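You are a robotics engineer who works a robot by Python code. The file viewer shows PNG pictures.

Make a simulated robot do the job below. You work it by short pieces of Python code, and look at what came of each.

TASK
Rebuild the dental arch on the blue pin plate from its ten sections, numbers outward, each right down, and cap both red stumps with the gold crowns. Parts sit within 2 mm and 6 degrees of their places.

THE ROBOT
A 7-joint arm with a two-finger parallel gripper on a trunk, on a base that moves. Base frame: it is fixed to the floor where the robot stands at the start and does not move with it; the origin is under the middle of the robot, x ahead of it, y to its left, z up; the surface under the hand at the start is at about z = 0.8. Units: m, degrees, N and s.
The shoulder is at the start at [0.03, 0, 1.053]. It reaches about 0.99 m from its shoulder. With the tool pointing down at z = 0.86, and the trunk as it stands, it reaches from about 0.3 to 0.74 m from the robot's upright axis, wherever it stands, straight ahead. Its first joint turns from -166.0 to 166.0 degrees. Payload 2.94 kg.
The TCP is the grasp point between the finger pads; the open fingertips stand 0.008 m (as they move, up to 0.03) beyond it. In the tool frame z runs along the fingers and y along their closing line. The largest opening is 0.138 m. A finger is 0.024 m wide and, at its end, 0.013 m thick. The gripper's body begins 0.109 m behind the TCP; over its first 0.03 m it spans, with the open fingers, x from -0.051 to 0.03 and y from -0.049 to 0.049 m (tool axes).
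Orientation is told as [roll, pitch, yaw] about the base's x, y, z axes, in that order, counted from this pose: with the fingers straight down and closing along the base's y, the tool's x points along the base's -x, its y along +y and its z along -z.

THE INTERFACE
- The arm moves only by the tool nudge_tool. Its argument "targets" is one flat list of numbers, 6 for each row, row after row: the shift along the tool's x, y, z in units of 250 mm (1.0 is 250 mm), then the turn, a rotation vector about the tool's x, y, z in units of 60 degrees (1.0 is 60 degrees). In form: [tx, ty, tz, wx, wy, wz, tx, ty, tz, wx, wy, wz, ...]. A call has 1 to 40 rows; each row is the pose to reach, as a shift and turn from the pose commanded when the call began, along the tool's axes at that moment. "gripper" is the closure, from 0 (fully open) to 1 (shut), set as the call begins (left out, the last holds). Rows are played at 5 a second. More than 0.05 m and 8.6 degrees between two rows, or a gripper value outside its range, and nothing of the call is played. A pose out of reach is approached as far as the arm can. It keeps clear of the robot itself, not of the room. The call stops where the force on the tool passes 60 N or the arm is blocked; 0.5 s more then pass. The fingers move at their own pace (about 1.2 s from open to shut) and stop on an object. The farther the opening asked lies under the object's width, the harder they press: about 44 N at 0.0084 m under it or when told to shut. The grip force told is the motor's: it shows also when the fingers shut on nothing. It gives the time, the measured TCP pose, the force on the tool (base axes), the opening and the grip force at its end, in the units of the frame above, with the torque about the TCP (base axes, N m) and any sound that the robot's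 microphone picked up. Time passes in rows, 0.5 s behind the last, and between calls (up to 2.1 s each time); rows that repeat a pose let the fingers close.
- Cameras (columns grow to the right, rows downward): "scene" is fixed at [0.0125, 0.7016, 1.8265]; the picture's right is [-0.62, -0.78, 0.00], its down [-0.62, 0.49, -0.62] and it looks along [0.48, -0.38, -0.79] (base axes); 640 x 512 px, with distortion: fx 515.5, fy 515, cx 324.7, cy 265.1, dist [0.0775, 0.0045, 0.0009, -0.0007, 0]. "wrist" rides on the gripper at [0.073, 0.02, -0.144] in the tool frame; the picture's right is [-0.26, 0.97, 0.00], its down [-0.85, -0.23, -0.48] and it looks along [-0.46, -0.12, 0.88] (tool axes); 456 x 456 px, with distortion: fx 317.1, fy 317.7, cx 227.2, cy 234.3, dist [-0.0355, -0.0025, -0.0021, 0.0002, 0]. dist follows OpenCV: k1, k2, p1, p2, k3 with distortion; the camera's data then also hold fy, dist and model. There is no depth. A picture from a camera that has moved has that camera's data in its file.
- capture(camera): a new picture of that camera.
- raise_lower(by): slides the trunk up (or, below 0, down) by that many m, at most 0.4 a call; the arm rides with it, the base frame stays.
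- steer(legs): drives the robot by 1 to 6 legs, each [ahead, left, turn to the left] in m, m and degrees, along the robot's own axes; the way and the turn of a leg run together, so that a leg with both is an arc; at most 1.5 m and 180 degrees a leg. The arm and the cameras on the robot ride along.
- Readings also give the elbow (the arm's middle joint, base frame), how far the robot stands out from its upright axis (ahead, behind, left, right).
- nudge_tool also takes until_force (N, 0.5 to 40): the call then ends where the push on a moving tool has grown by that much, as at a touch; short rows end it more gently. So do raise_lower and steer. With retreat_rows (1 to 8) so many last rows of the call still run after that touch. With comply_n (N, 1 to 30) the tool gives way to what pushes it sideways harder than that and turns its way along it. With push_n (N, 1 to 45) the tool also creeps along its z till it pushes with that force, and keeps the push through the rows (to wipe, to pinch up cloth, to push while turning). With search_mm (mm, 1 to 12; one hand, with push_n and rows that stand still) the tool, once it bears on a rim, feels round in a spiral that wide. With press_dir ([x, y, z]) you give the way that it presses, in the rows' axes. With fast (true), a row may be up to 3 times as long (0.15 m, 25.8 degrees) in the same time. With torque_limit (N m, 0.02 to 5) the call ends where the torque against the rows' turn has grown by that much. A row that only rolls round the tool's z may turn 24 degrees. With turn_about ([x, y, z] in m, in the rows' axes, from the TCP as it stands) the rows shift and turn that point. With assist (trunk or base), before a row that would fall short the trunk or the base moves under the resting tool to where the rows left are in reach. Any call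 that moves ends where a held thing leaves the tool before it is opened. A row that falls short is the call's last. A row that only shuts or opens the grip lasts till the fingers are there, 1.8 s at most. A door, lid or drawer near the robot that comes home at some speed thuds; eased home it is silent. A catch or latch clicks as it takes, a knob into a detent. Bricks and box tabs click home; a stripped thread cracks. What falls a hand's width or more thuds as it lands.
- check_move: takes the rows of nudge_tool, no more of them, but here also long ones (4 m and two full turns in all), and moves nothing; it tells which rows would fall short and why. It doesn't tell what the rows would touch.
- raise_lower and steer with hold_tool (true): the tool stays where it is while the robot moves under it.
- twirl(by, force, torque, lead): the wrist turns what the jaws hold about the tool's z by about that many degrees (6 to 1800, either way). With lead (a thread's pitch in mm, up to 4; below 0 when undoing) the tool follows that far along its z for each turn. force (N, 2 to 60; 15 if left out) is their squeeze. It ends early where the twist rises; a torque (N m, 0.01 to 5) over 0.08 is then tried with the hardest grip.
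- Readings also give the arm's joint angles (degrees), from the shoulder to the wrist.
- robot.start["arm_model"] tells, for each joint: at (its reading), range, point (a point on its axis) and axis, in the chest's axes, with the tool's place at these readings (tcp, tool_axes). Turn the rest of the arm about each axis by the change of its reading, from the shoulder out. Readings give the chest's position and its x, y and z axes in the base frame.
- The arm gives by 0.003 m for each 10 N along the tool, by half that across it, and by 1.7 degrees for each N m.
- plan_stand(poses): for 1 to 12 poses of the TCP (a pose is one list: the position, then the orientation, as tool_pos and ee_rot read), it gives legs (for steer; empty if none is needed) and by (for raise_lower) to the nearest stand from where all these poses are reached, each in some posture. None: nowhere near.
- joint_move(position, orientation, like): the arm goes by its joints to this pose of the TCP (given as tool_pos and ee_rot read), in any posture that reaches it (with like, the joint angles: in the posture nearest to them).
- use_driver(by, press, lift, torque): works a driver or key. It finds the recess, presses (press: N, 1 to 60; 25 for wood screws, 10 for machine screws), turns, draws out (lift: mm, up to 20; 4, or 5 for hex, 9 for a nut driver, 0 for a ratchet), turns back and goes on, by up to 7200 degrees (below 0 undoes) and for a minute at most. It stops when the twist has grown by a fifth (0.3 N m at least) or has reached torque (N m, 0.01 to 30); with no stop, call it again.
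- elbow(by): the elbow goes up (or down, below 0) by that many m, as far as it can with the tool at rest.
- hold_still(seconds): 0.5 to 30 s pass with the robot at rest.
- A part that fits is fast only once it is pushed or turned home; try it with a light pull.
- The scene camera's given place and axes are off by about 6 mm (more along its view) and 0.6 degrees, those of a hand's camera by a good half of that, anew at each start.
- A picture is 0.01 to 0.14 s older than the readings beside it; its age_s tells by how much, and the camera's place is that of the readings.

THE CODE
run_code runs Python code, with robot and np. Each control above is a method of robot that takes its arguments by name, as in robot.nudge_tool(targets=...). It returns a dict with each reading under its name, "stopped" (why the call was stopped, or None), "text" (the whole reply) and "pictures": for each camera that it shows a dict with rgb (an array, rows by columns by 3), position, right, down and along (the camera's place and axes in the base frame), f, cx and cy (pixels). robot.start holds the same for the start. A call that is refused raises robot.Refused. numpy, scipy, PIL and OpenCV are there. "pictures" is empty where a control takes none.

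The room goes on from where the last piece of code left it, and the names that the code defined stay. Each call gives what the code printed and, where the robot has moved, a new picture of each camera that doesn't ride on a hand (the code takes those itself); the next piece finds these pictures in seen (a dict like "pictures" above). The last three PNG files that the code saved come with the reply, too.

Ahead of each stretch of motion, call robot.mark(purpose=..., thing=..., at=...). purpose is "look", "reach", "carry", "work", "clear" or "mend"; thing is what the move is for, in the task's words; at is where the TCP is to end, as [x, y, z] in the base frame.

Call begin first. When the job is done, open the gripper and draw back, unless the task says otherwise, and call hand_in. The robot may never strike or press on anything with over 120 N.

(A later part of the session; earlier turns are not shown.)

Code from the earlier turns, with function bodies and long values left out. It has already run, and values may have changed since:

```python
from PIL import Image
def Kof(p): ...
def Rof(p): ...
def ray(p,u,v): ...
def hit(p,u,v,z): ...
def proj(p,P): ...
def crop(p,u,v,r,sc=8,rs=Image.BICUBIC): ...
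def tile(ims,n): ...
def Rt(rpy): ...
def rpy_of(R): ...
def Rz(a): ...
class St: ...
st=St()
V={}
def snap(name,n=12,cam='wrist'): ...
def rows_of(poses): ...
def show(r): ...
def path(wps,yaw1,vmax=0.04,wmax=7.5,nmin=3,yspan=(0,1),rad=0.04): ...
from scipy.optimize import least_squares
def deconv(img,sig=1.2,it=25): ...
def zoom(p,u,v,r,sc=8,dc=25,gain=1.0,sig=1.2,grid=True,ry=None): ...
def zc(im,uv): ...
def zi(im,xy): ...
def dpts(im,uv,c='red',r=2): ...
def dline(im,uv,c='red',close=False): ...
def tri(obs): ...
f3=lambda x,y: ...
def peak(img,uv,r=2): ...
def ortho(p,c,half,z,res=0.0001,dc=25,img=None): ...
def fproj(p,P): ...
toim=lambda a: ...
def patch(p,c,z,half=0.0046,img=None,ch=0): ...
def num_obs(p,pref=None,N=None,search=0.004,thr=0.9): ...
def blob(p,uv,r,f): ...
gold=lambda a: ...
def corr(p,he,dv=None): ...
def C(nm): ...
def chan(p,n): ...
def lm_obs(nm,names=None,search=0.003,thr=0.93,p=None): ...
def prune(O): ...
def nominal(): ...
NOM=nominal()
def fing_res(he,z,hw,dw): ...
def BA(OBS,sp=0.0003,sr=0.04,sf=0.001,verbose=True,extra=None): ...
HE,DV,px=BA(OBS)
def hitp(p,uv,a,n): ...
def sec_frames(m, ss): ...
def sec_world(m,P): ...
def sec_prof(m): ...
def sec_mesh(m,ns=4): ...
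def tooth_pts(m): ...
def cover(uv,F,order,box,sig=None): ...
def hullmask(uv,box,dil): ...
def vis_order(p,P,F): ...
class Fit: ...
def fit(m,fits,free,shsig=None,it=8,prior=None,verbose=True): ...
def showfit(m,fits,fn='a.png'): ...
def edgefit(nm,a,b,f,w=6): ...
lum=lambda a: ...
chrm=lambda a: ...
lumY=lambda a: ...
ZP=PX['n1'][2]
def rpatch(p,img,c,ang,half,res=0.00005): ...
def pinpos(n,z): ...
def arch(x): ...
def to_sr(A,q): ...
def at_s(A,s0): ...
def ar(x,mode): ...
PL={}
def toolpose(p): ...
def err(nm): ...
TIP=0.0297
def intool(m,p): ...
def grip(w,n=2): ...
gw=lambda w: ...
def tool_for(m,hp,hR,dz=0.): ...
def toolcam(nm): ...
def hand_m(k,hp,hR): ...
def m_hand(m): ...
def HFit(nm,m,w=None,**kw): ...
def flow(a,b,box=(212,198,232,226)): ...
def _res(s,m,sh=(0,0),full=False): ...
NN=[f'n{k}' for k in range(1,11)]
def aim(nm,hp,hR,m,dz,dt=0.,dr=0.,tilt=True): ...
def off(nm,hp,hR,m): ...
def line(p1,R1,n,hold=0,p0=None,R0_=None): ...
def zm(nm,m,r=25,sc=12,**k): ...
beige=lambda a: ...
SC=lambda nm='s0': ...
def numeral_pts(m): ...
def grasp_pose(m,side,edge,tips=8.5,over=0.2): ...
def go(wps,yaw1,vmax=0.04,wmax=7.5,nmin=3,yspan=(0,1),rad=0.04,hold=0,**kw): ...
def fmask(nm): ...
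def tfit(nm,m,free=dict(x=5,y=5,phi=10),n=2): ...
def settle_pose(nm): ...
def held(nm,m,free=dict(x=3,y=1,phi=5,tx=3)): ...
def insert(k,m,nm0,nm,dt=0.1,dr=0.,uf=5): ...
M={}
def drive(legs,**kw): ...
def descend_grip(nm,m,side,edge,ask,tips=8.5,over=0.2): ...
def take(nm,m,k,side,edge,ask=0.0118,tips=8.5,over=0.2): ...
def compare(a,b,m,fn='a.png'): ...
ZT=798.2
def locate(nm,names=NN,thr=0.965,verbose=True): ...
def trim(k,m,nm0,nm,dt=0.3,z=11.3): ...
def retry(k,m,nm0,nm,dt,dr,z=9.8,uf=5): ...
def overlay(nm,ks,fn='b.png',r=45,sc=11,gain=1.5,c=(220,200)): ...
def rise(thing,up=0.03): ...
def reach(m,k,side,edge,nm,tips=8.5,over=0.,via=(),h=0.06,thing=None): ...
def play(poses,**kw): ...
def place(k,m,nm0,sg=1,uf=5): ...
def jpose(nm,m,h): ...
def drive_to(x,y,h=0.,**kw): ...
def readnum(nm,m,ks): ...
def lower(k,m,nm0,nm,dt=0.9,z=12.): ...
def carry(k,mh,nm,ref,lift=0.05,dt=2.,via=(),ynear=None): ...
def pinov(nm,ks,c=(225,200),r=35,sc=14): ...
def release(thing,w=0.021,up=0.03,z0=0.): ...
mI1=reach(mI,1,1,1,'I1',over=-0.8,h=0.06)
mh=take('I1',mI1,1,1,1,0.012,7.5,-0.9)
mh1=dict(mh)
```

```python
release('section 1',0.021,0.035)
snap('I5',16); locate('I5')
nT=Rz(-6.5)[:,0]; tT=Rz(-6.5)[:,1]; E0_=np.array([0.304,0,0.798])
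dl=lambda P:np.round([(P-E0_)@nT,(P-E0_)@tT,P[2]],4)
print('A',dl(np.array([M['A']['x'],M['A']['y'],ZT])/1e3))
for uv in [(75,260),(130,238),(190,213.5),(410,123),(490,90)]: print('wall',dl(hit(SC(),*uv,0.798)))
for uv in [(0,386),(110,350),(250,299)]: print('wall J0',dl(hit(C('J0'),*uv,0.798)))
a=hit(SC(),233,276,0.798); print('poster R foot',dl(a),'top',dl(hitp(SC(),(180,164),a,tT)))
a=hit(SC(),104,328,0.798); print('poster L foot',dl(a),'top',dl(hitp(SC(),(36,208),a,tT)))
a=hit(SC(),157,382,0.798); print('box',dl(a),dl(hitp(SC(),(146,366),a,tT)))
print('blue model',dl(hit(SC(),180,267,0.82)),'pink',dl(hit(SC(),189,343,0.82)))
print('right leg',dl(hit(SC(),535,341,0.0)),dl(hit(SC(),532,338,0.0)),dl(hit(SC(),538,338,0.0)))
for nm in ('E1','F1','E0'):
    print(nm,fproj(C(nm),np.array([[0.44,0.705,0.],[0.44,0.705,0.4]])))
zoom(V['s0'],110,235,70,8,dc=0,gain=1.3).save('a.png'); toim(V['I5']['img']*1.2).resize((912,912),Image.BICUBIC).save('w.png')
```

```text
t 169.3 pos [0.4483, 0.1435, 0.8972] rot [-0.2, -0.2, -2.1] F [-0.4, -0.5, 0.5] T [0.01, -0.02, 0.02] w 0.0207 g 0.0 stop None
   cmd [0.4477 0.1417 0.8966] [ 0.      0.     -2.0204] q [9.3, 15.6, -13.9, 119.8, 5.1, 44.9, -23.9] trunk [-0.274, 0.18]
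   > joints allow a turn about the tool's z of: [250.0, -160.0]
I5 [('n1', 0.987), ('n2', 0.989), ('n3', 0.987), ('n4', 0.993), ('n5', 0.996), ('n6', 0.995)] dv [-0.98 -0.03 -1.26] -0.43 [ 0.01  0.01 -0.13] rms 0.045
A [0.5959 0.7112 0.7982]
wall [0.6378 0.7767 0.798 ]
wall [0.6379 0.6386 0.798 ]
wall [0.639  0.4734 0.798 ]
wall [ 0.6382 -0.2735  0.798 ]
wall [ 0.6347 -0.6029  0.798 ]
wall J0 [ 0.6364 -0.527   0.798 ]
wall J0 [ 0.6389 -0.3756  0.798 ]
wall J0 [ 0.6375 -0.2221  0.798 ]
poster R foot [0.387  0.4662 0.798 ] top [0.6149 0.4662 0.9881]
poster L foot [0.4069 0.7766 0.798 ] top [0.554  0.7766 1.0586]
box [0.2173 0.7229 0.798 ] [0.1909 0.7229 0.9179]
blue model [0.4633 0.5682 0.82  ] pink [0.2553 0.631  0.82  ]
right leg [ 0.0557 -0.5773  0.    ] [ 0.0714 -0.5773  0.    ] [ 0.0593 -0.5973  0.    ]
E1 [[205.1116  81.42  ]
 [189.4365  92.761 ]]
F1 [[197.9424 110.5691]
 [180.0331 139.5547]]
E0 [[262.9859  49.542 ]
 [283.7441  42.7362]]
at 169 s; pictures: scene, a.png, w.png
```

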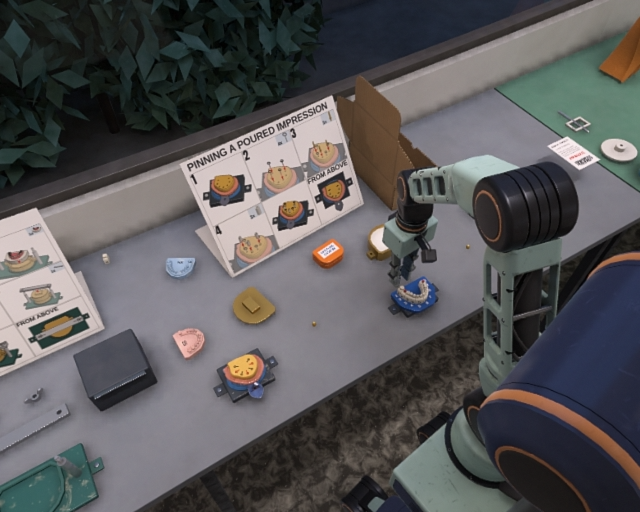

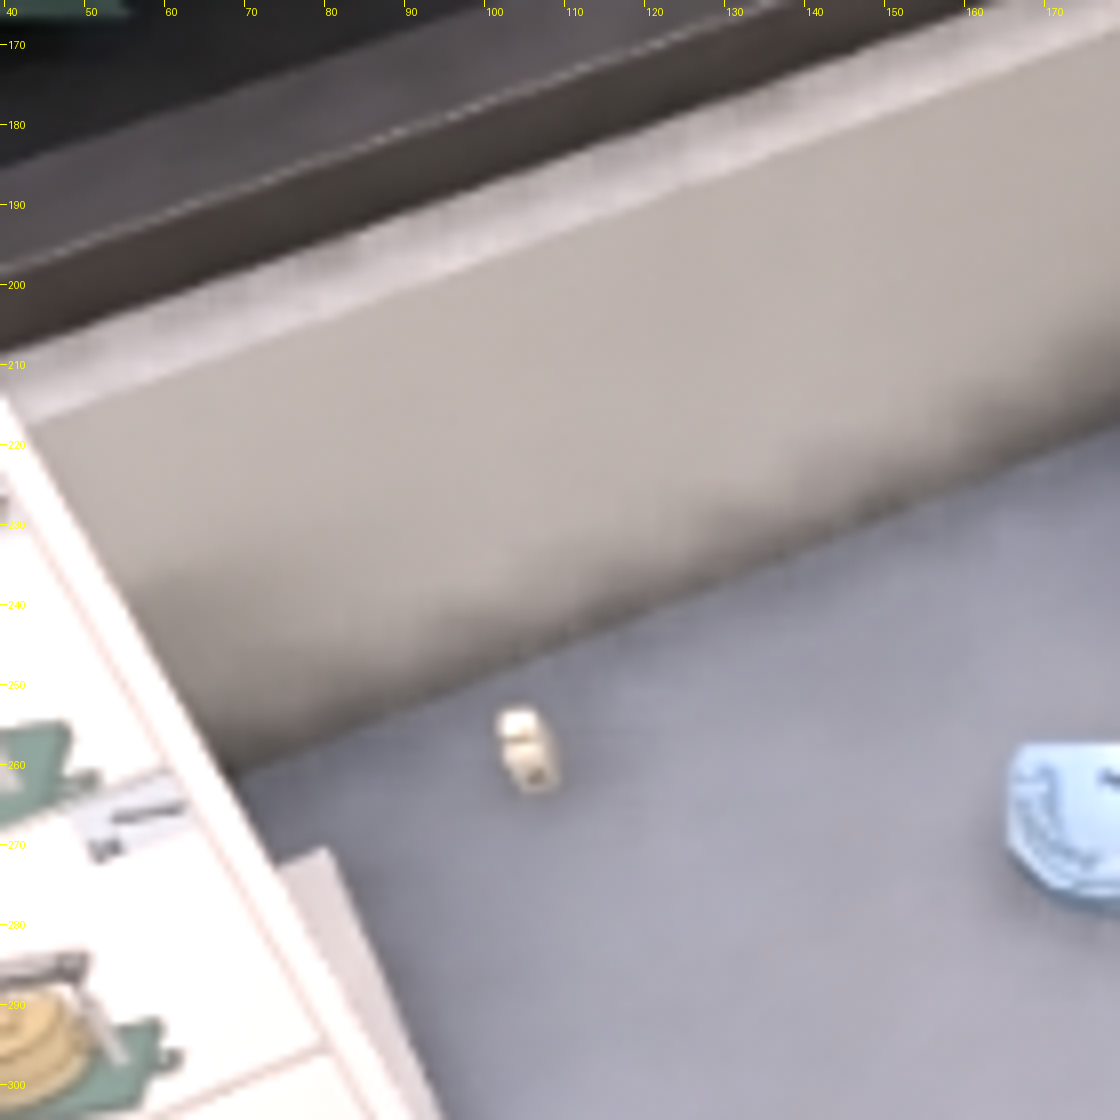

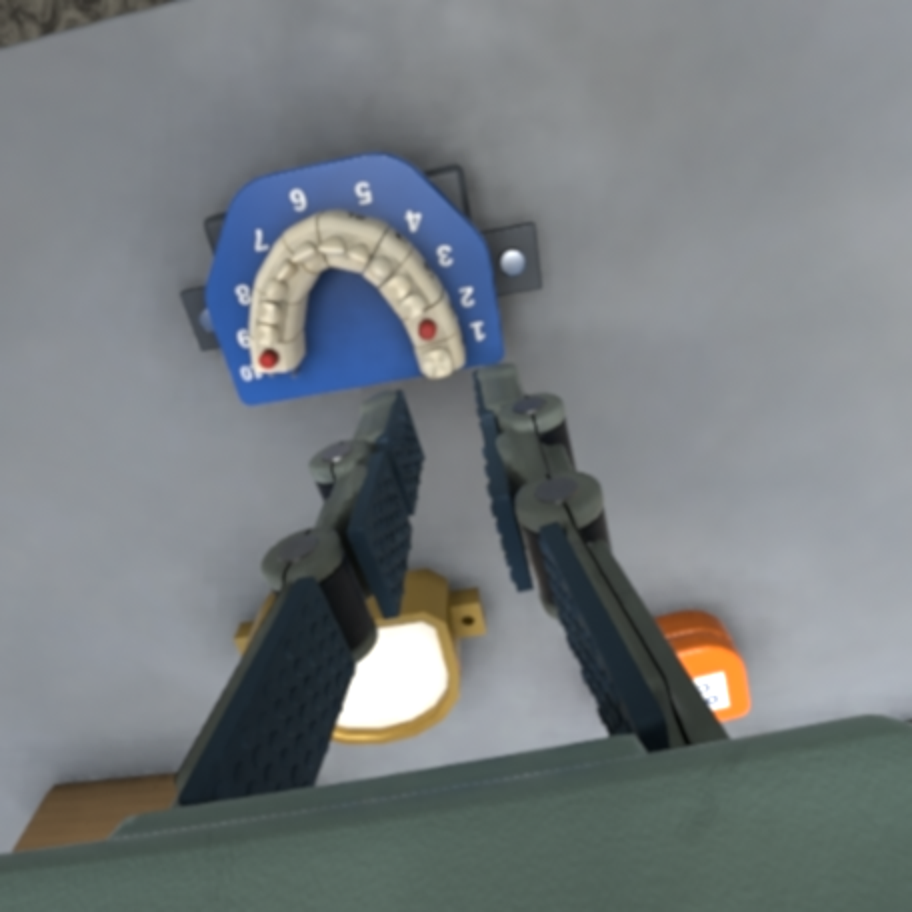

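```python
import inspect
snap('sN',6,'scene'); toim(V['sN']['img']).resize((1280,1024),Image.BICUBIC).save('a.png')
```

```text
at 169 s; pictures: a.png
```

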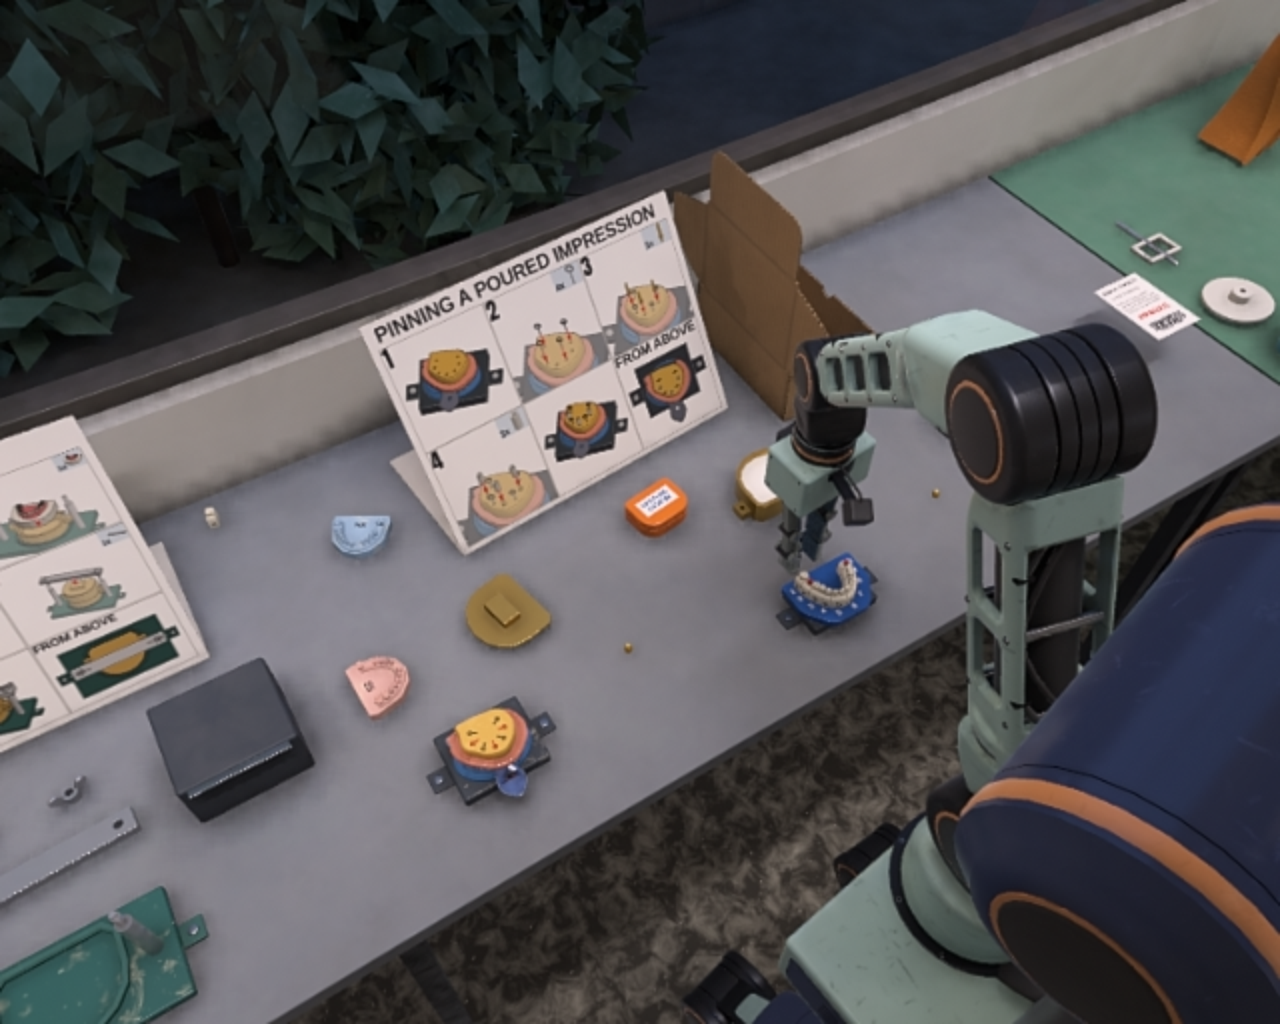

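```python
print(M['A']); print(PL[10]); print(PL[9])
A=np.array([0.9766,0.639,ZT/1e3 if ZT>1 else ZT]); print(ZT,ZP,TIP)
for nm,p in V.items():
    try:
        if p['rgb'].shape[1]!=456: continue
        Q=(A-p['position'])@Rof(p)
        if Q[2]>0 and abs(Q[0]/Q[2])<0.85 and abs(Q[1]/Q[2])<0.85: print(nm,np.round(p['position'],3),fproj(p,A).round(0))
    except Exception as e: print(nm,e)
print(robot.start['arm_model'])
zoom(V['sN'],90,270,75,7,gain=1.3).save('a.png'); zoom(V['sN'],410,225,65,8,gain=1.5).save('b.png'); zoom(V['s0'],105,258,14,30,gain=1.1).save('c.png')
print([k for k,p in V.items() if p['rgb'].shape[1]!=456])
```

```text
{'x': 976.5819468039912, 'y': 639.1384963437655, 'z': 798.2, 'phi': 161.00405310177766, 'L': np.float64(9.880000000000006), 'th': np.float64(7.475101985353362), 'T': 15.1, 'h1': 13.7, 'h2': 16.0, 'H': 18.4, 'a1': 1.08, 'a2': 2.8, 'b1': 1.08, 'b2': 2.8, 'tp': 0.05, 'tx': 0.0, 'ty': 0.0, 'tH': 6, 'tR': 2.5, 'nt': 1, 'sk': np.float64(0.024328381895470076), 'cost': np.float64(266.34983146388555)}
{'x': np.float64(431.3338145438596), 'y': np.float64(85.58221230140859), 'z': np.float64(824.1618315581031), 'phi': np.float64(259.1041837996263), 'L': np.float64(9.880000000000006), 'th': np.float64(7.475101985359117), 'T': 15.1, 'h1': 13.7, 'h2': 16.0, 'H': 18.4, 'a1': 1.08, 'a2': 2.8, 'b1': 1.08, 'b2': 2.8, 'tp': 0.05, 'tx': 0.0, 'ty': 0.0, 'tH': 7.0, 'tR': 4.6, 'nt': 1, 'sk': np.float64(-0.024328381891238524)}
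{'x': np.float64(421.1299916137415), 'y': np.float64(88.3046091258172), 'z': np.float64(824.1618315581031), 'phi': np.float64(250.6469516099134), 'L': np.float64(10.859999999999996), 'th': np.float64(9.12676502396235), 'T': 15.1, 'h1': 13.7, 'h2': 16.0, 'H': 18.4, 'a1': 1.08, 'a2': 2.8, 'b1': 1.08, 'b2': 2.8, 'tp': 0.05, 'tx': 0.0, 'ty': 0.0, 'tH': 7.0, 'tR': 4.6, 'nt': 1, 'sk': np.float64(-0.08037091582357896)}
798.2 0.8241618315581032 0.0297
H0 [ 0.517 -0.207  1.172] [[179. 492.]]
{'at': [-14.77, 5.59, 7.91, 93.79, -0.78, 80.66, 22.77], 'range': [[-164.0, 164.0], [-84.0, 118.0], [-147.0, 147.0], [2.0, 147.0], [-164.0, 164.0], [-115.0, 115.0], [-172.0, 172.0]], 'point': [[0.03, 0.0, -0.14], [0.03, 0.0, 0.0], [0.0402, 0.0027, 0.1075], [0.0953, 0.0221, 0.355], [0.2025, 0.0666, 0.3706], [0.4191, 0.1575, 0.332], [0.4191, 0.1575, 0.262]], 'axis': [[0.0, 0.0, -1.0], [-0.255, 0.9669, 0.0], [0.0943, 0.0249, 0.9952], [-0.385, 0.9228, 0.0134], [0.9099, 0.3819, -0.1622], [-0.387, 0.9221, 0.0], [0.0, 0.0001, -1.0]], 'slides': [False, False, False, False, False, False, False], 'tcp': [0.4191, 0.1575, 0.06], 'tool_axes': [[-1.0, -0.0001, 0.0], [-0.0001, 1.0, 0.0001], [0.0, 0.0001, -1.0]]}
['s0', 's1', 's2', 's3', 'sN']
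at 169 s; pictures: a.png, b.png, c.png
```

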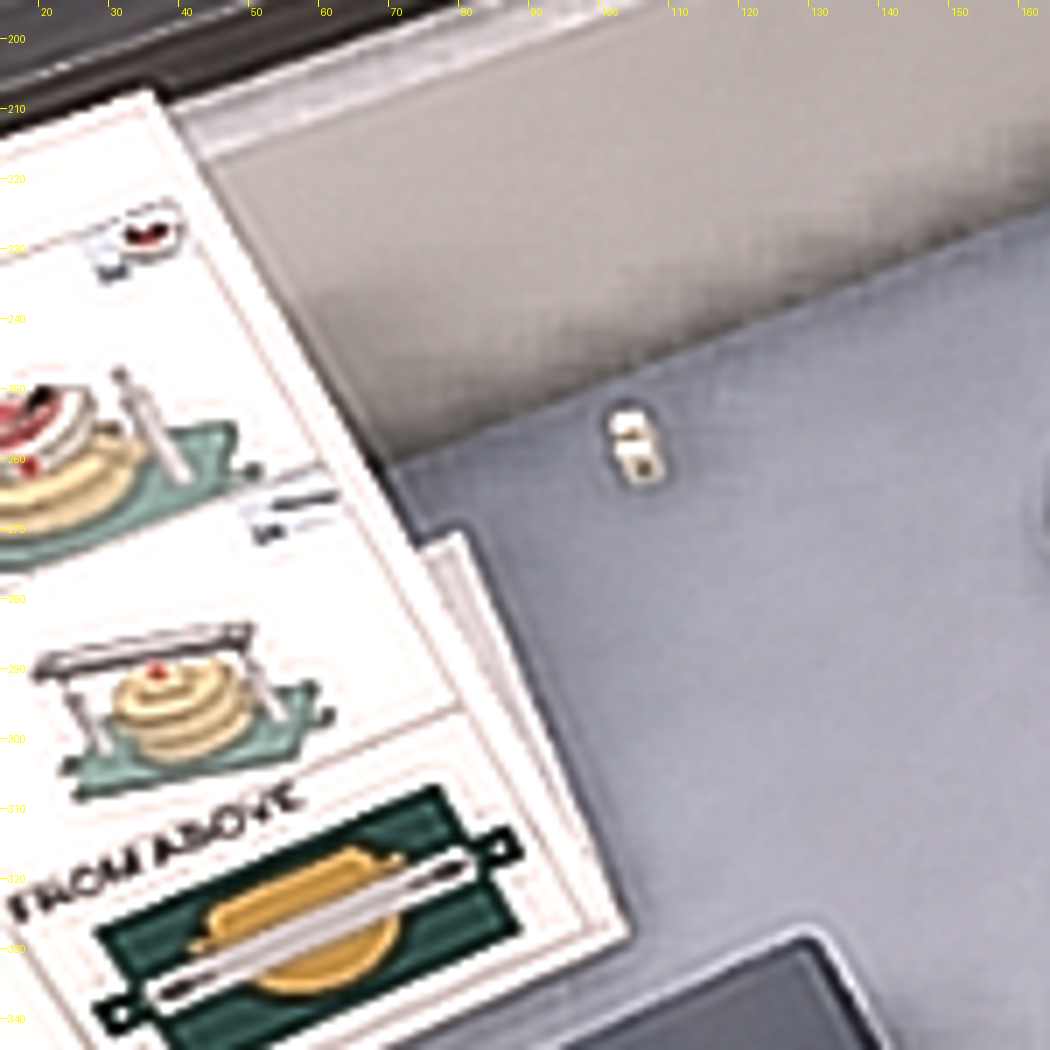

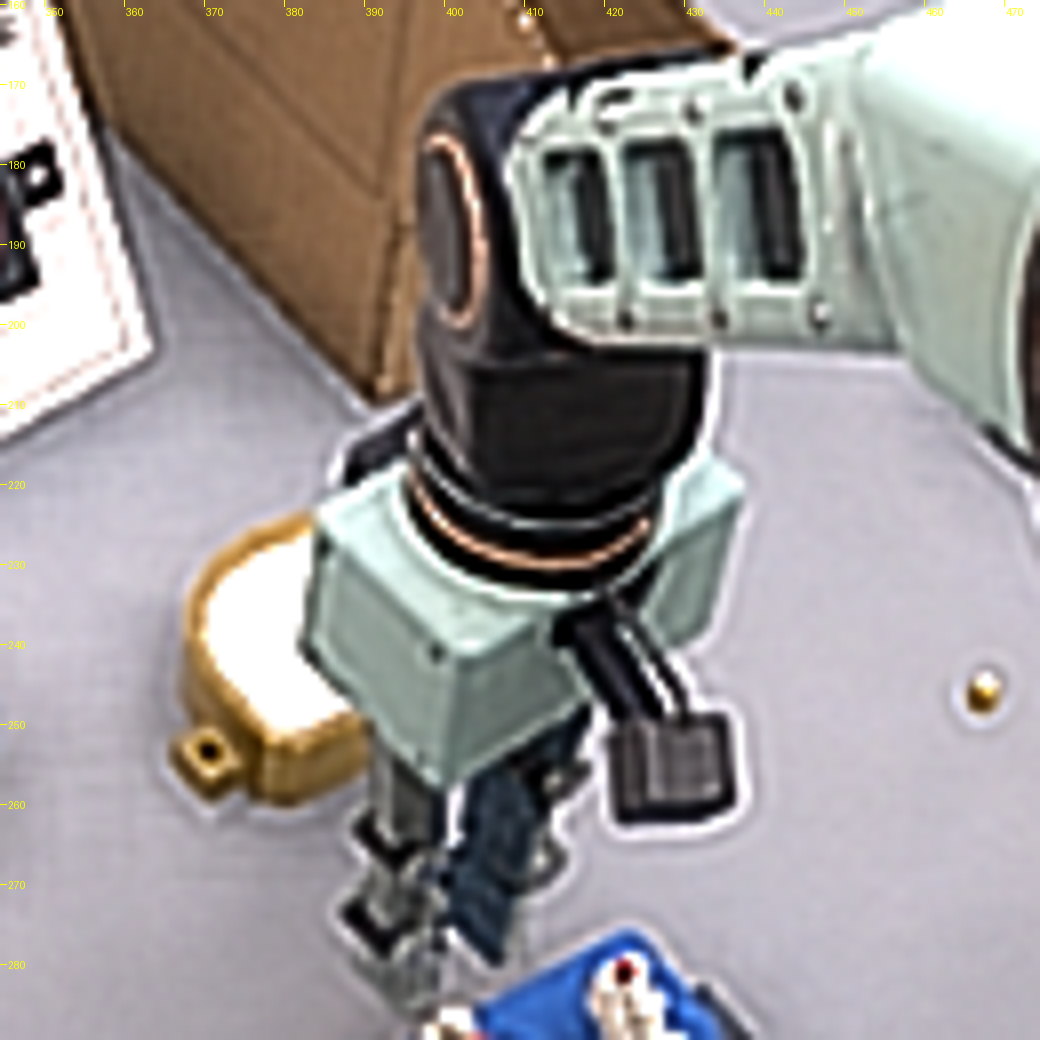

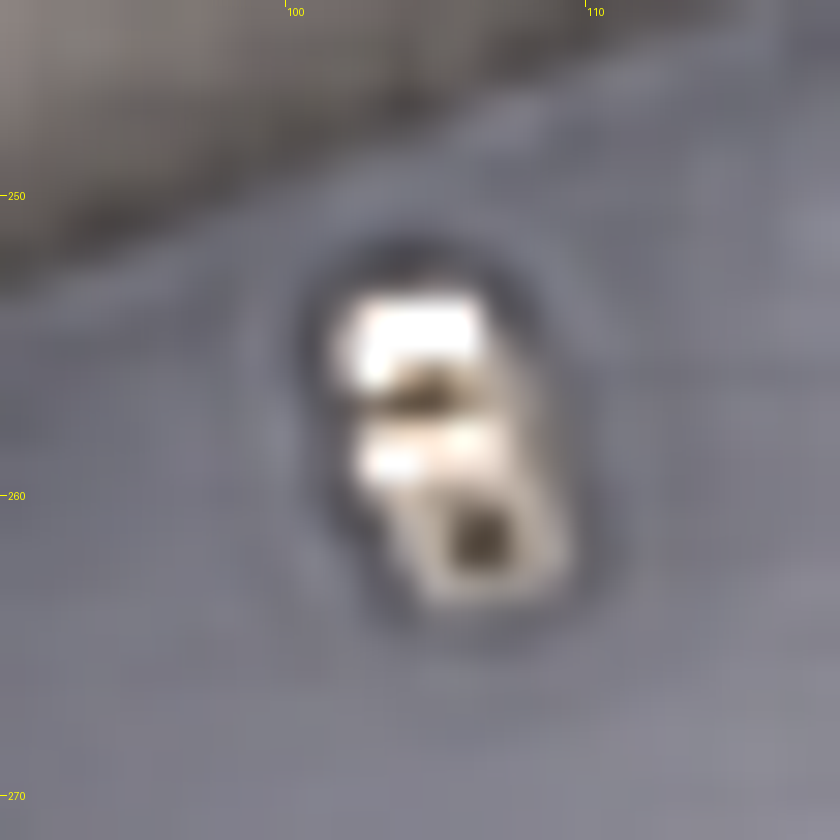

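```python
for k in ['s0','s1','s2','s3','sN']: print(k,V[k].get('rd',{}).get('robot x, y, heading'),V[k].get('rd',{}).get('tool_pos'),V[k].get('rd',{}).get('ee_rot'))
tile([toim(255*(V[k]['img']/255)**0.7) for k in ['s0','s1','s2','s3']],2).save('a.png')
S=SC('sN')
for n,uv in dict(foot=(104.3,327.7),rear=(80.5,269.8),back1=(70,260.5),back2=(164,223.5),rfoot=(232.5,276.5),rrear=(195,231)).items(): print(n,dl(hit(S,*uv,0.7982)))
```

```text
s0 [-0.0006, 0.0032, 0.2] [0.4195, 0.1577, 1.1135] [0.1, 0.0, 0.0]
s1 [-0.0006, 0.0032, 0.2] [0.4494, 0.113, 0.9394] [0.0, 0.1, 0.0]
s2 [-0.0006, 0.0032, 0.2] [0.3923, 0.1212, 0.8615] [0.2, 0.0, -122.0]
s3 [0.0421, 0.291, -0.4] [0.417, 0.0906, 0.8953] [0.1, 0.2, -30.6]
sN [0.0416, 0.2895, 0.3] [0.4483, 0.1435, 0.8972] [-0.2, -0.2, -2.1]
foot [0.4071 0.7758 0.7982]
rear [0.6    0.7741 0.7982]
back1 [0.6423 0.7873 0.7982]
back2 [0.6405 0.5461 0.7982]
rfoot [0.3861 0.4679 0.7982]
rrear [0.5732 0.487  0.7982]
at 169 s; pictures: a.png
```

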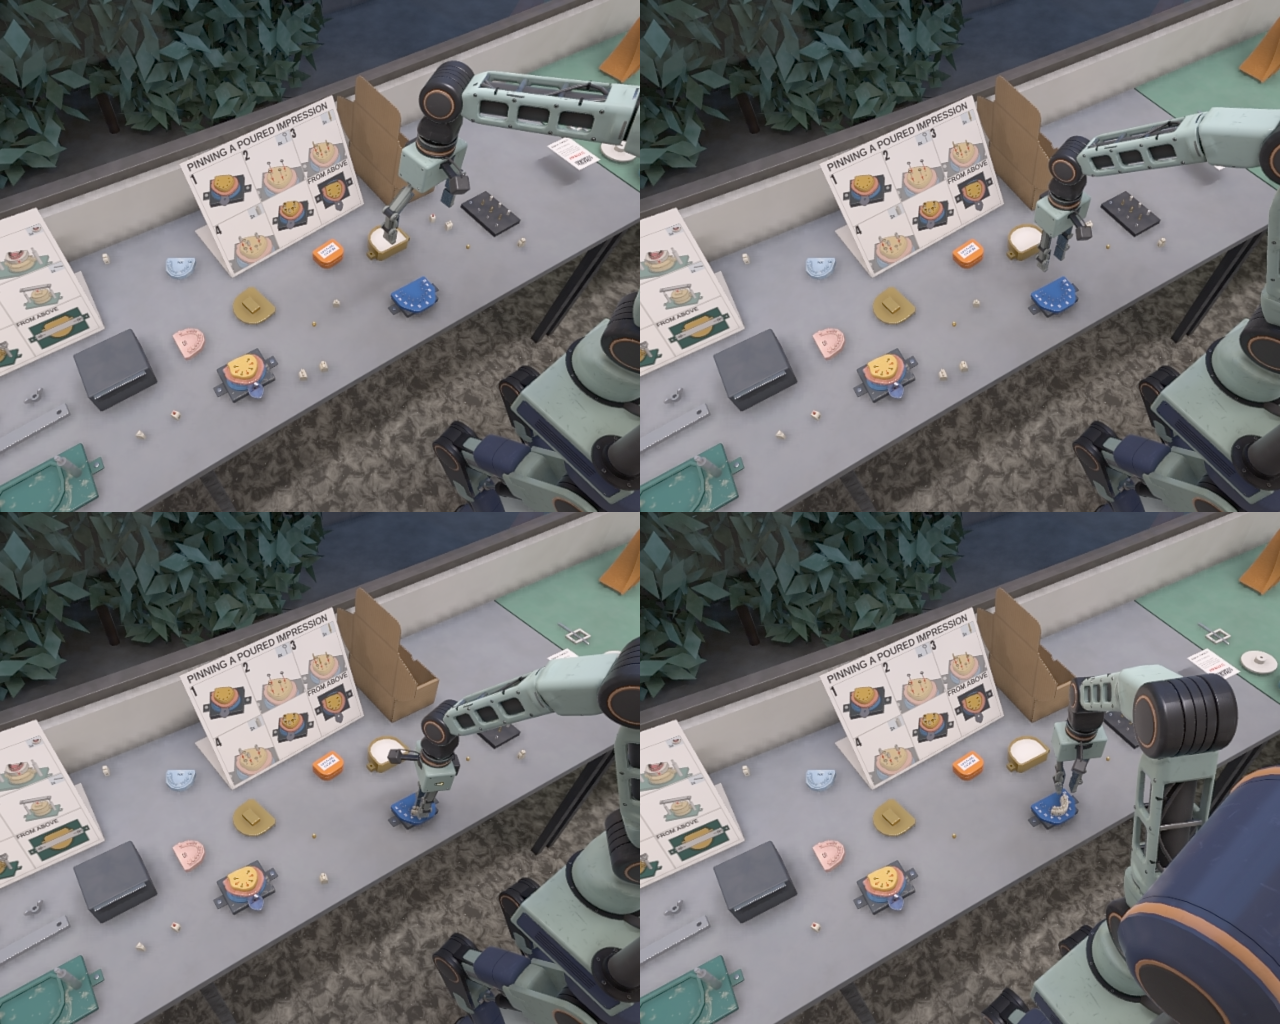

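```python
def gz(nm,u,v,r,sc,ry=None,g=0.55):
    q=dict(V[nm]); q['img']=255*(V[nm]['img']/255)**g; return zoom(q,u,v,r,sc,dc=8,ry=ry)
gz('s0',530,420,110,6,ry=92).save('a.png'); gz('sN',410,462,85,7,ry=50).save('b.png'); gz('s0',225,482,60,9,ry=30,g=0.45).save('c.png')
```

```text
at 169 s; pictures: a.png, b.png, c.png
```

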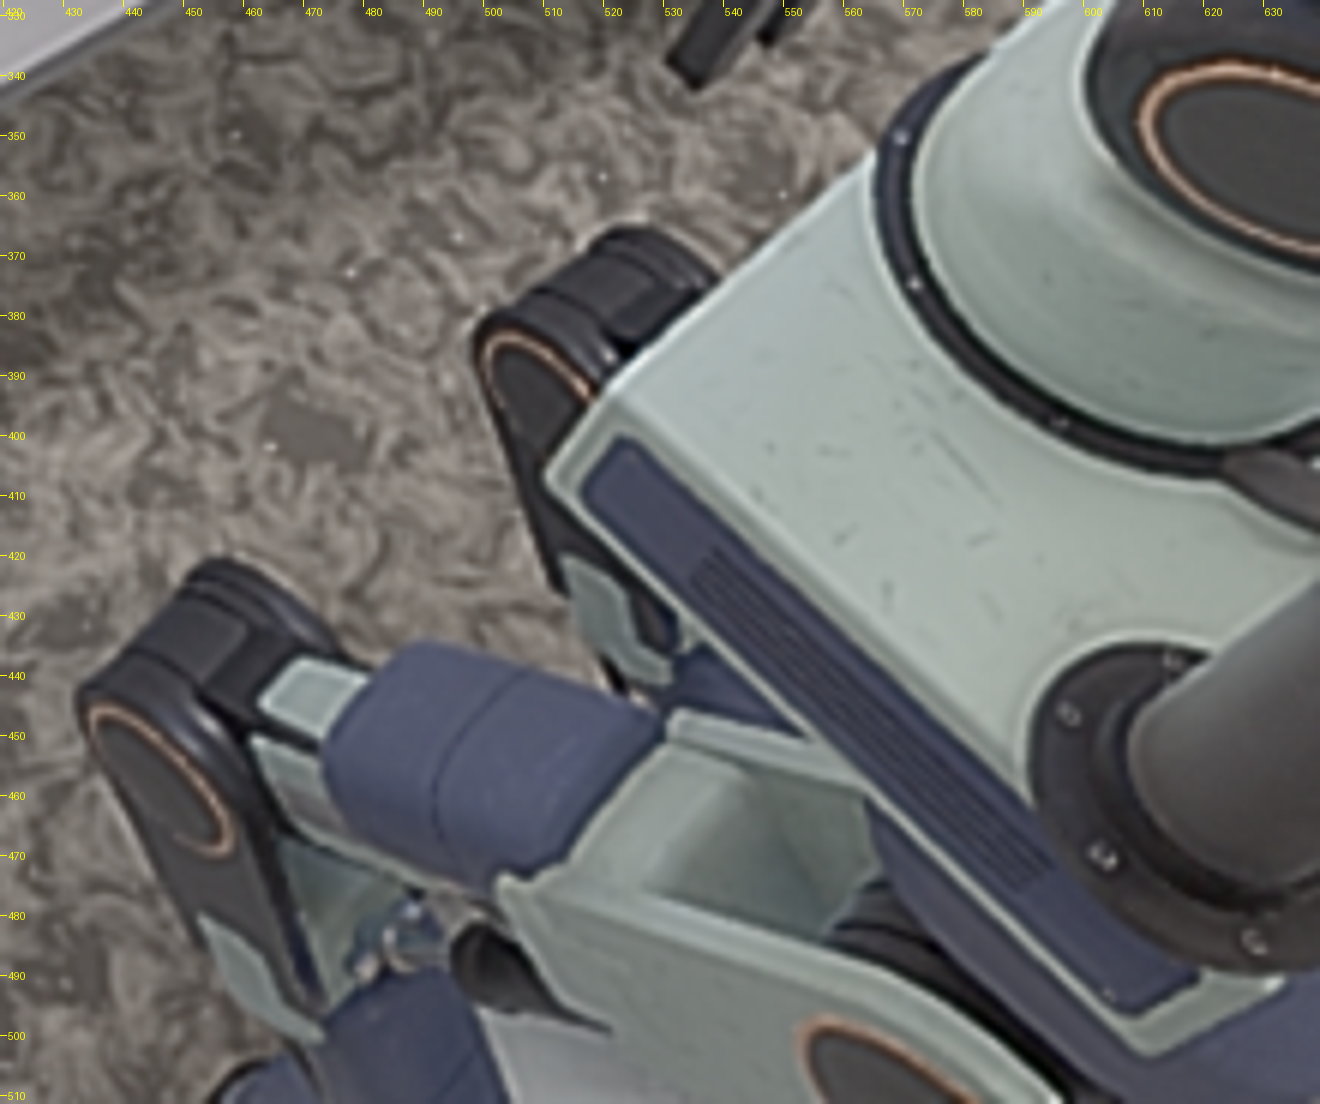

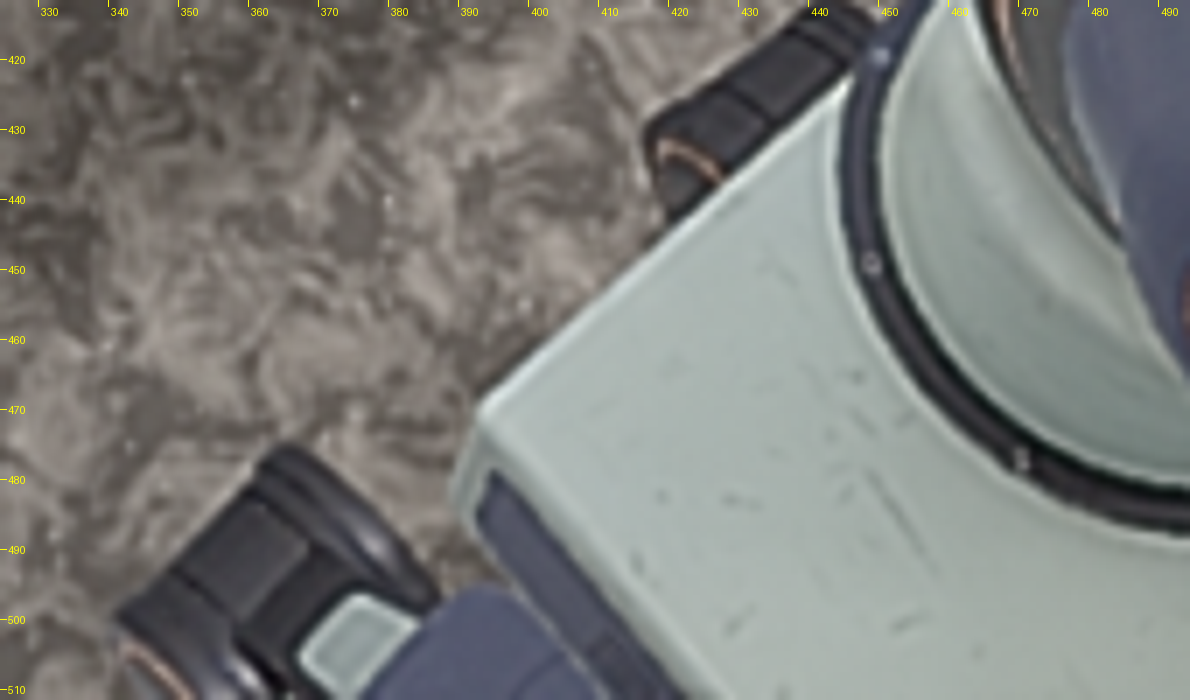

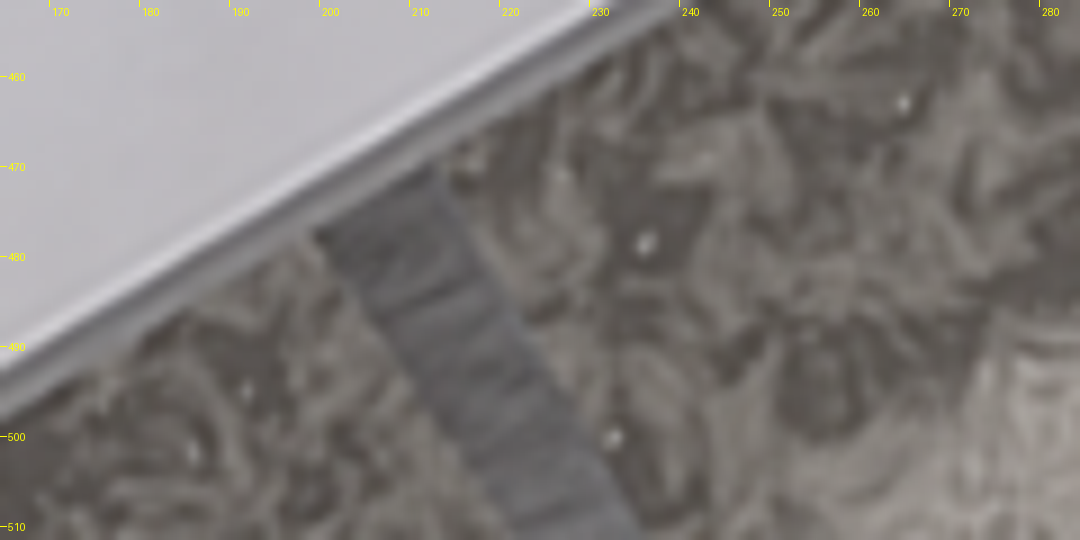

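```python
def inbase(nm):
    q=dict(SC(nm)); b=V[nm]['rd']['robot x, y, heading']; Rb=Rz(b[2])
    q['position']=Rb.T@(q['position']-np.array([b[0],b[1],0]))
    for k in ('right','down','along'): q[k]=Rb.T@np.array(q[k])
    return q
for n,a,b in [('Lknee',(432.5,443),(340.5,500)),('Lknee2',(456,420.5),(365.5,474.5)),('Rknee',(498,383),(416.5,430)),('chest top',(521,392),(392.5,469.5)),('chest bot',(510,407),(388.5,483.5))]:
    print(n,tri([(inbase('s0'),a),(inbase('sN'),b)]))
for uv in [(199,477),(221.5,511),(212.5,470),(236,511)]:
    d=ray(S,*uv); print(uv,'az',np.degrees(np.arctan2(d[1],d[0])).round(2),[dl(hitp(S,uv,E0_+nT*x,nT)) for x in (0.02,0.06)],dl(hit(S,*uv,0)))
print('right leg foot',[dl(hit(S,*uv,0)) for uv in [(531,338),(535,342.5)]])
def boxv(lo,hi): return np.array([[x,y,z] for x in (lo[0],hi[0]) for y in (lo[1],hi[1]) for z in (lo[2],hi[2])])
BE=[(0,1),(2,3),(4,5),(6,7),(0,2),(1,3),(4,6),(5,7),(0,4),(1,5),(2,6),(3,7)]
pt=corr(NOM,HE)
HB=dict(body=boxv([-.031,-.05,-.17],[.031,.05,-.109]),bump=boxv([-.052,-.022,-.165],[-.03,.022,-.115]),cam=pt['position']+boxv([-.015,-.015,-.03],[.015,.015,0.])@Rof(pt).T)
ims=[]
for nm in ['s0','s2','s3','sN']:
    q=SC(nm); rd=V[nm]['rd']; t=np.array(rd['tool_pos']); R=Rt(rd['ee_rot']); c=fproj(q,t+R@[0,0,-.13])[0]; im=zoom(V[nm],*c,50,6,gain=1.4,dc=10)
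    for b in HB.values():
        uv=fproj(q,t+b@R.T)
        for e in BE: dline(im,uv[list(e)])
    ims.append(im)
tile(ims,2).save('a.png')
```

```text
Lknee (array([0.203 , 0.1797, 0.4137]), [array([-0.19, -0.31]), array([0.18, 0.35])])
Lknee2 (array([0.2025, 0.0977, 0.4468]), [array([-0.4 , -0.63]), array([0.37, 0.7 ])])
Rknee (array([ 0.2094, -0.0992,  0.408 ]), [array([-0.37, -0.55]), array([0.35, 0.61])])
chest top (array([0.1017, 0.1627, 0.9051]), [array([-0.44, -0.61]), array([0.4 , 0.72])])
chest bot (array([0.1002, 0.1659, 0.8379]), [array([0.07, 0.1 ]), array([-0.07, -0.12])])
(199, 477) az 1.55 [array([0.02  , 0.7267, 0.7182]), array([0.06  , 0.7324, 0.6061])] [0.2761 0.763  0.    ]
(221.5, 511) az 1.32 [array([0.02  , 0.7251, 0.4287]), array([0.06  , 0.7306, 0.2873])] [0.1413 0.7418 0.    ]
(212.5, 470) az -2.5 [array([0.02  , 0.6984, 0.7121]), array([0.06  , 0.7012, 0.5993])] [0.2726 0.7161 0.    ]
(236, 511) az -2.81 [array([0.02  , 0.6962, 0.3577]), array([0.06  , 0.6988, 0.2091])] [0.1163 0.7025 0.    ]
right leg foot [array([ 0.0735, -0.5739,  0.    ]), array([ 0.0509, -0.5723,  0.    ])]
at 169 s; pictures: a.png
```

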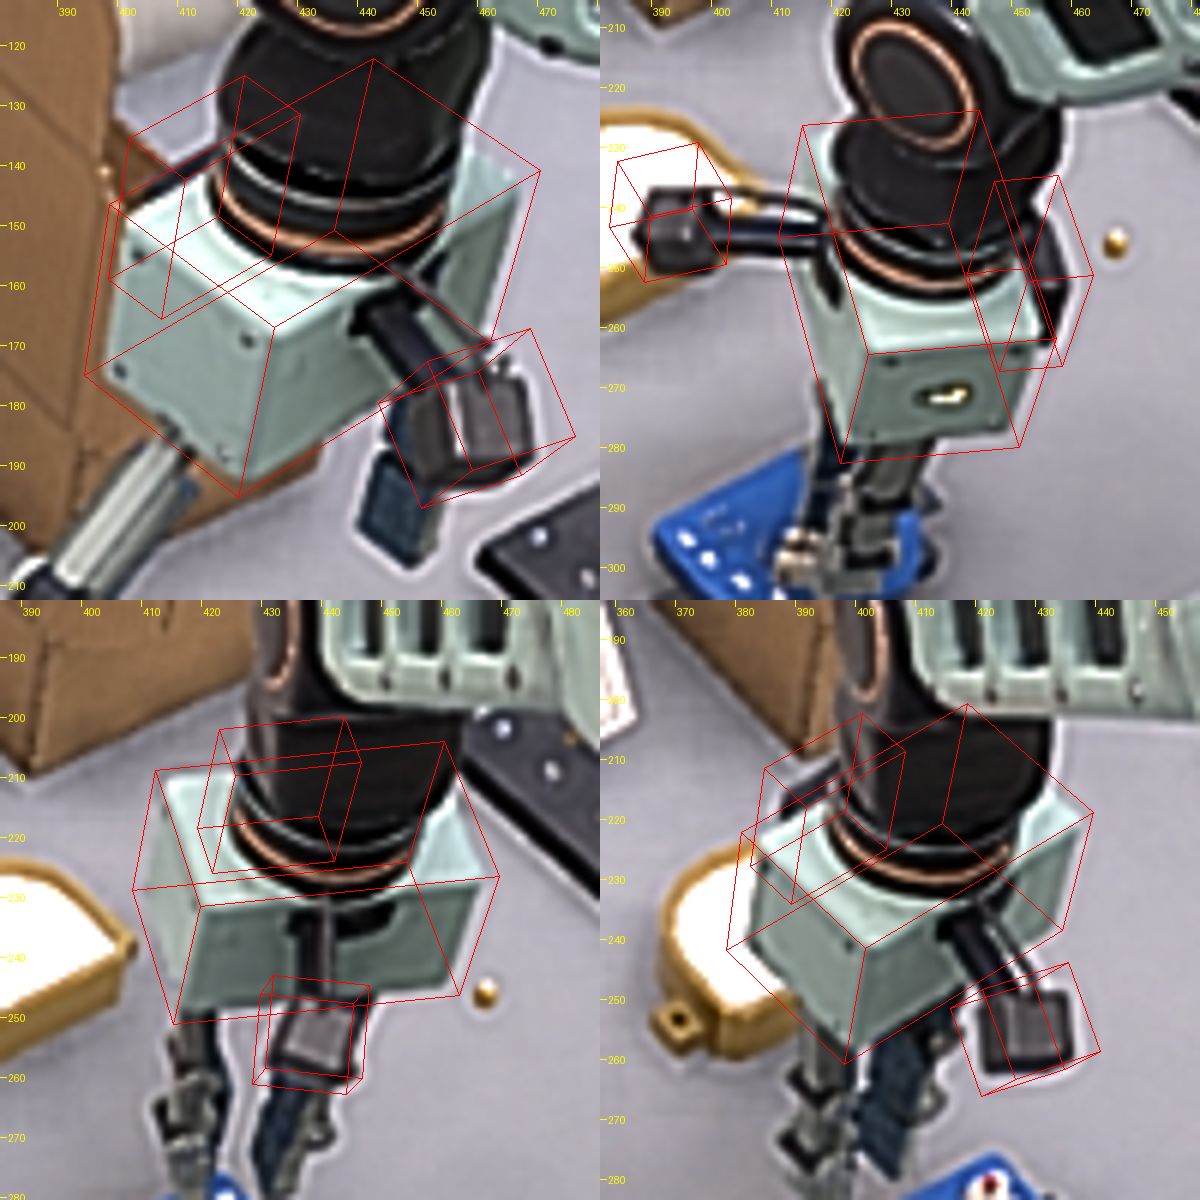

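```python
ims=[zoom(V['s0'],u,v,12,20,dc=15) for u,v in [(232,275),(363,203),(180,163),(333,96),(37,209),(103,327)]]
tile(ims,3).save('a.png')
W=lambda d,l,z:E0_*[1,1,0]+nT*d+tT*l+np.array([0,0,z])
for nm,p in V.items():
    if p['rgb'].shape[1]!=456: continue
    for lab,P in [('Lfoot',W(.407,.776,.8)),('Lmid',W(.45,.776,.87)),('Rmid',W(.43,.472,.87)),('Rr',W(.47,.09,.87))]:
        Q=(P-p['position'])@Rof(p)
        if Q[2]>0 and abs(Q[0]/Q[2])<0.72 and abs(Q[1]/Q[2])<0.72: print(nm,lab,fproj(p,P).round(0))
```

```text
w0 Rmid [[439. 314.]]
w0 Rr [[215. 357.]]
w1 Rr [[238. 448.]]
H0 Rr [[109. 338.]]
at 169 s; pictures: a.png
```

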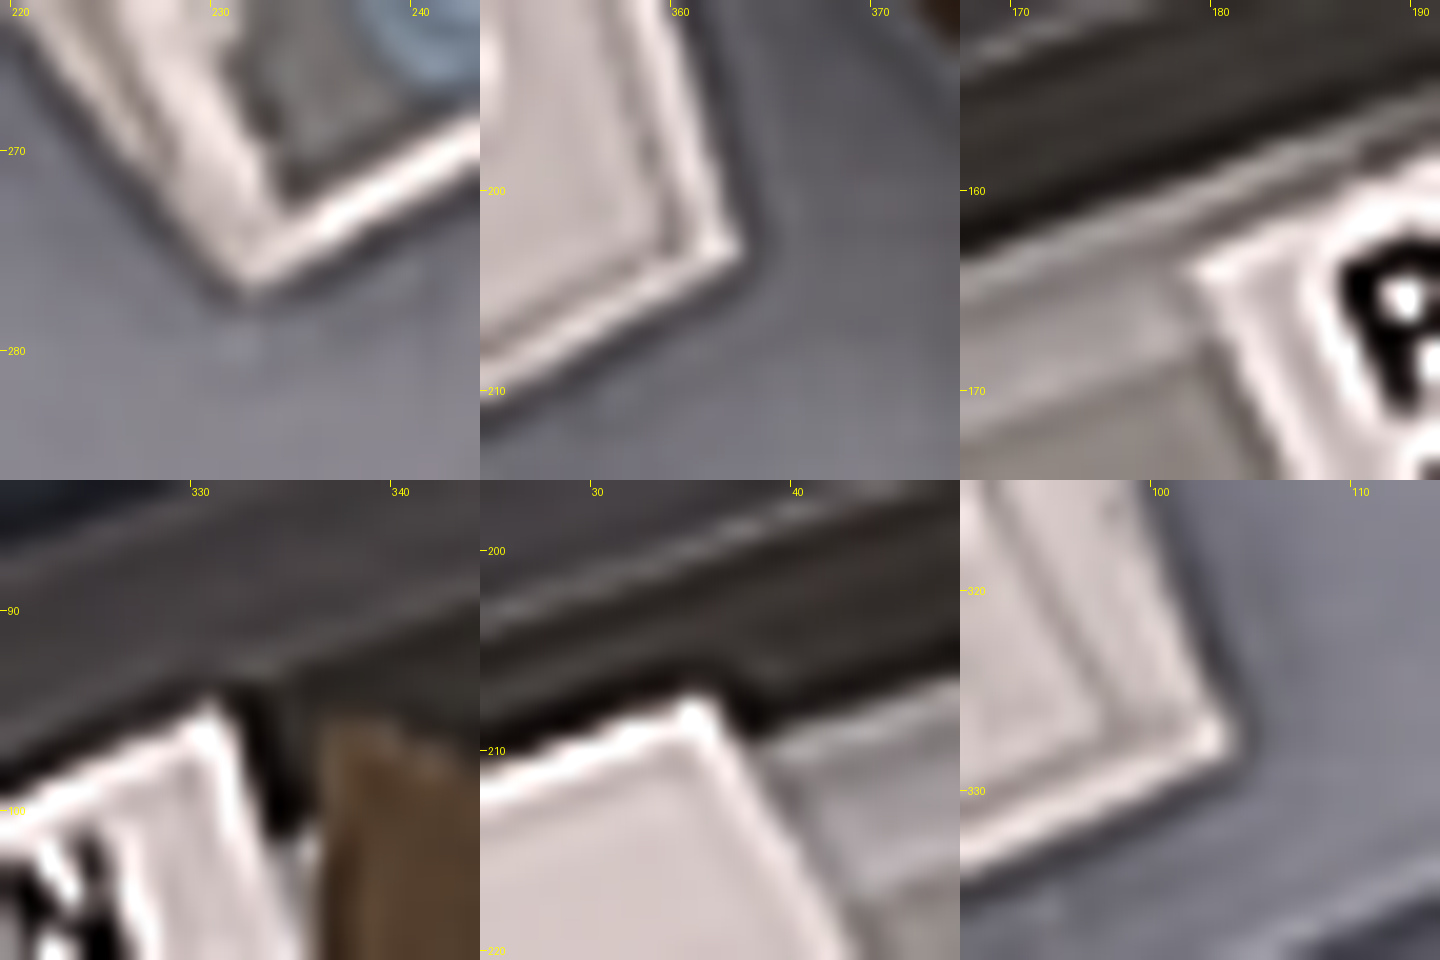

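```python
S=SC('s0'); uvR=np.array([(231.8,277.5),(363.6,203.3),(178.7,163.6),(331.6,94.6)])
def rect(x):
    d,l,a,w,D,Hh=x; Rr=Rz(-6.5+a); o=W(d,l,0.7982)
    return o+np.array([[0,0,0],[0,-w,0],[D,0,Hh],[D,-w,Hh]])@Rr.T
s=least_squares(lambda x:(fproj(S,rect(x))-uvR).ravel(),[.386,.468,5,.38,.19,.2]); print(s.x.round(4),s.fun.round(2),np.hypot(*s.x[4:]),np.degrees(np.arctan2(s.x[5],s.x[4])))
RP=rect(s.x); print([dl(p) for p in RP])
for z in (0.97,1.0,1.02,1.04,1.06): print(z,dl(hit(S,36,206.8,z)))
print(dl(hit(S,104.5,328.2,.7982)),dl(hit(S,0,375,.7982)))
for uv in [(47,216),(47,210),(47,207),(47,197),(168,172),(168,166),(168,163)]: print(uv,[dl(hitp(S,uv,E0_+nT*x,nT)) for x in (0.641,0.66)])
toim(V['w0']['img']).resize((912,912),Image.BICUBIC).save('a.png')
```

```text
[0.3839 0.471  5.4467 0.4232 0.1502 0.2615] [-0.06  0.11  0.01 -0.09  0.07 -0.09 -0.02  0.07] 0.30158522844925 60.125408580774995
[array([0.3839, 0.471 , 0.7982]), array([0.4241, 0.0497, 0.7982]), array([0.5335, 0.4852, 1.0597]), array([0.5737, 0.0639, 1.0597])]
0.97 [0.6646 0.7879 0.97  ]
1.0 [0.6283 0.7838 1.    ]
1.02 [0.6041 0.7811 1.02  ]
1.04 [0.5799 0.7784 1.04  ]
1.06 [0.5557 0.7756 1.06  ]
[0.4056 0.7758 0.7982] [0.4076 0.99   0.7982]
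(47, 216) [array([0.641 , 0.7768, 0.9554]), array([0.66  , 0.7787, 0.9391])]
(47, 210) [array([0.641 , 0.7702, 0.9713]), array([0.66  , 0.772 , 0.9553])]
(47, 207) [array([0.641 , 0.7669, 0.9791]), array([0.66  , 0.7687, 0.9632])]
(47, 197) [array([0.641 , 0.7562, 1.0047]), array([0.66  , 0.7578, 0.9893])]
(168, 172) [array([0.641 , 0.4943, 0.9556]), array([0.66  , 0.491 , 0.9393])]
(168, 166) [array([0.641 , 0.4898, 0.9728]), array([0.66  , 0.4865, 0.9568])]
(168, 163) [array([0.641 , 0.4876, 0.9813]), array([0.66  , 0.4842, 0.9655])]
at 169 s; pictures: a.png
```

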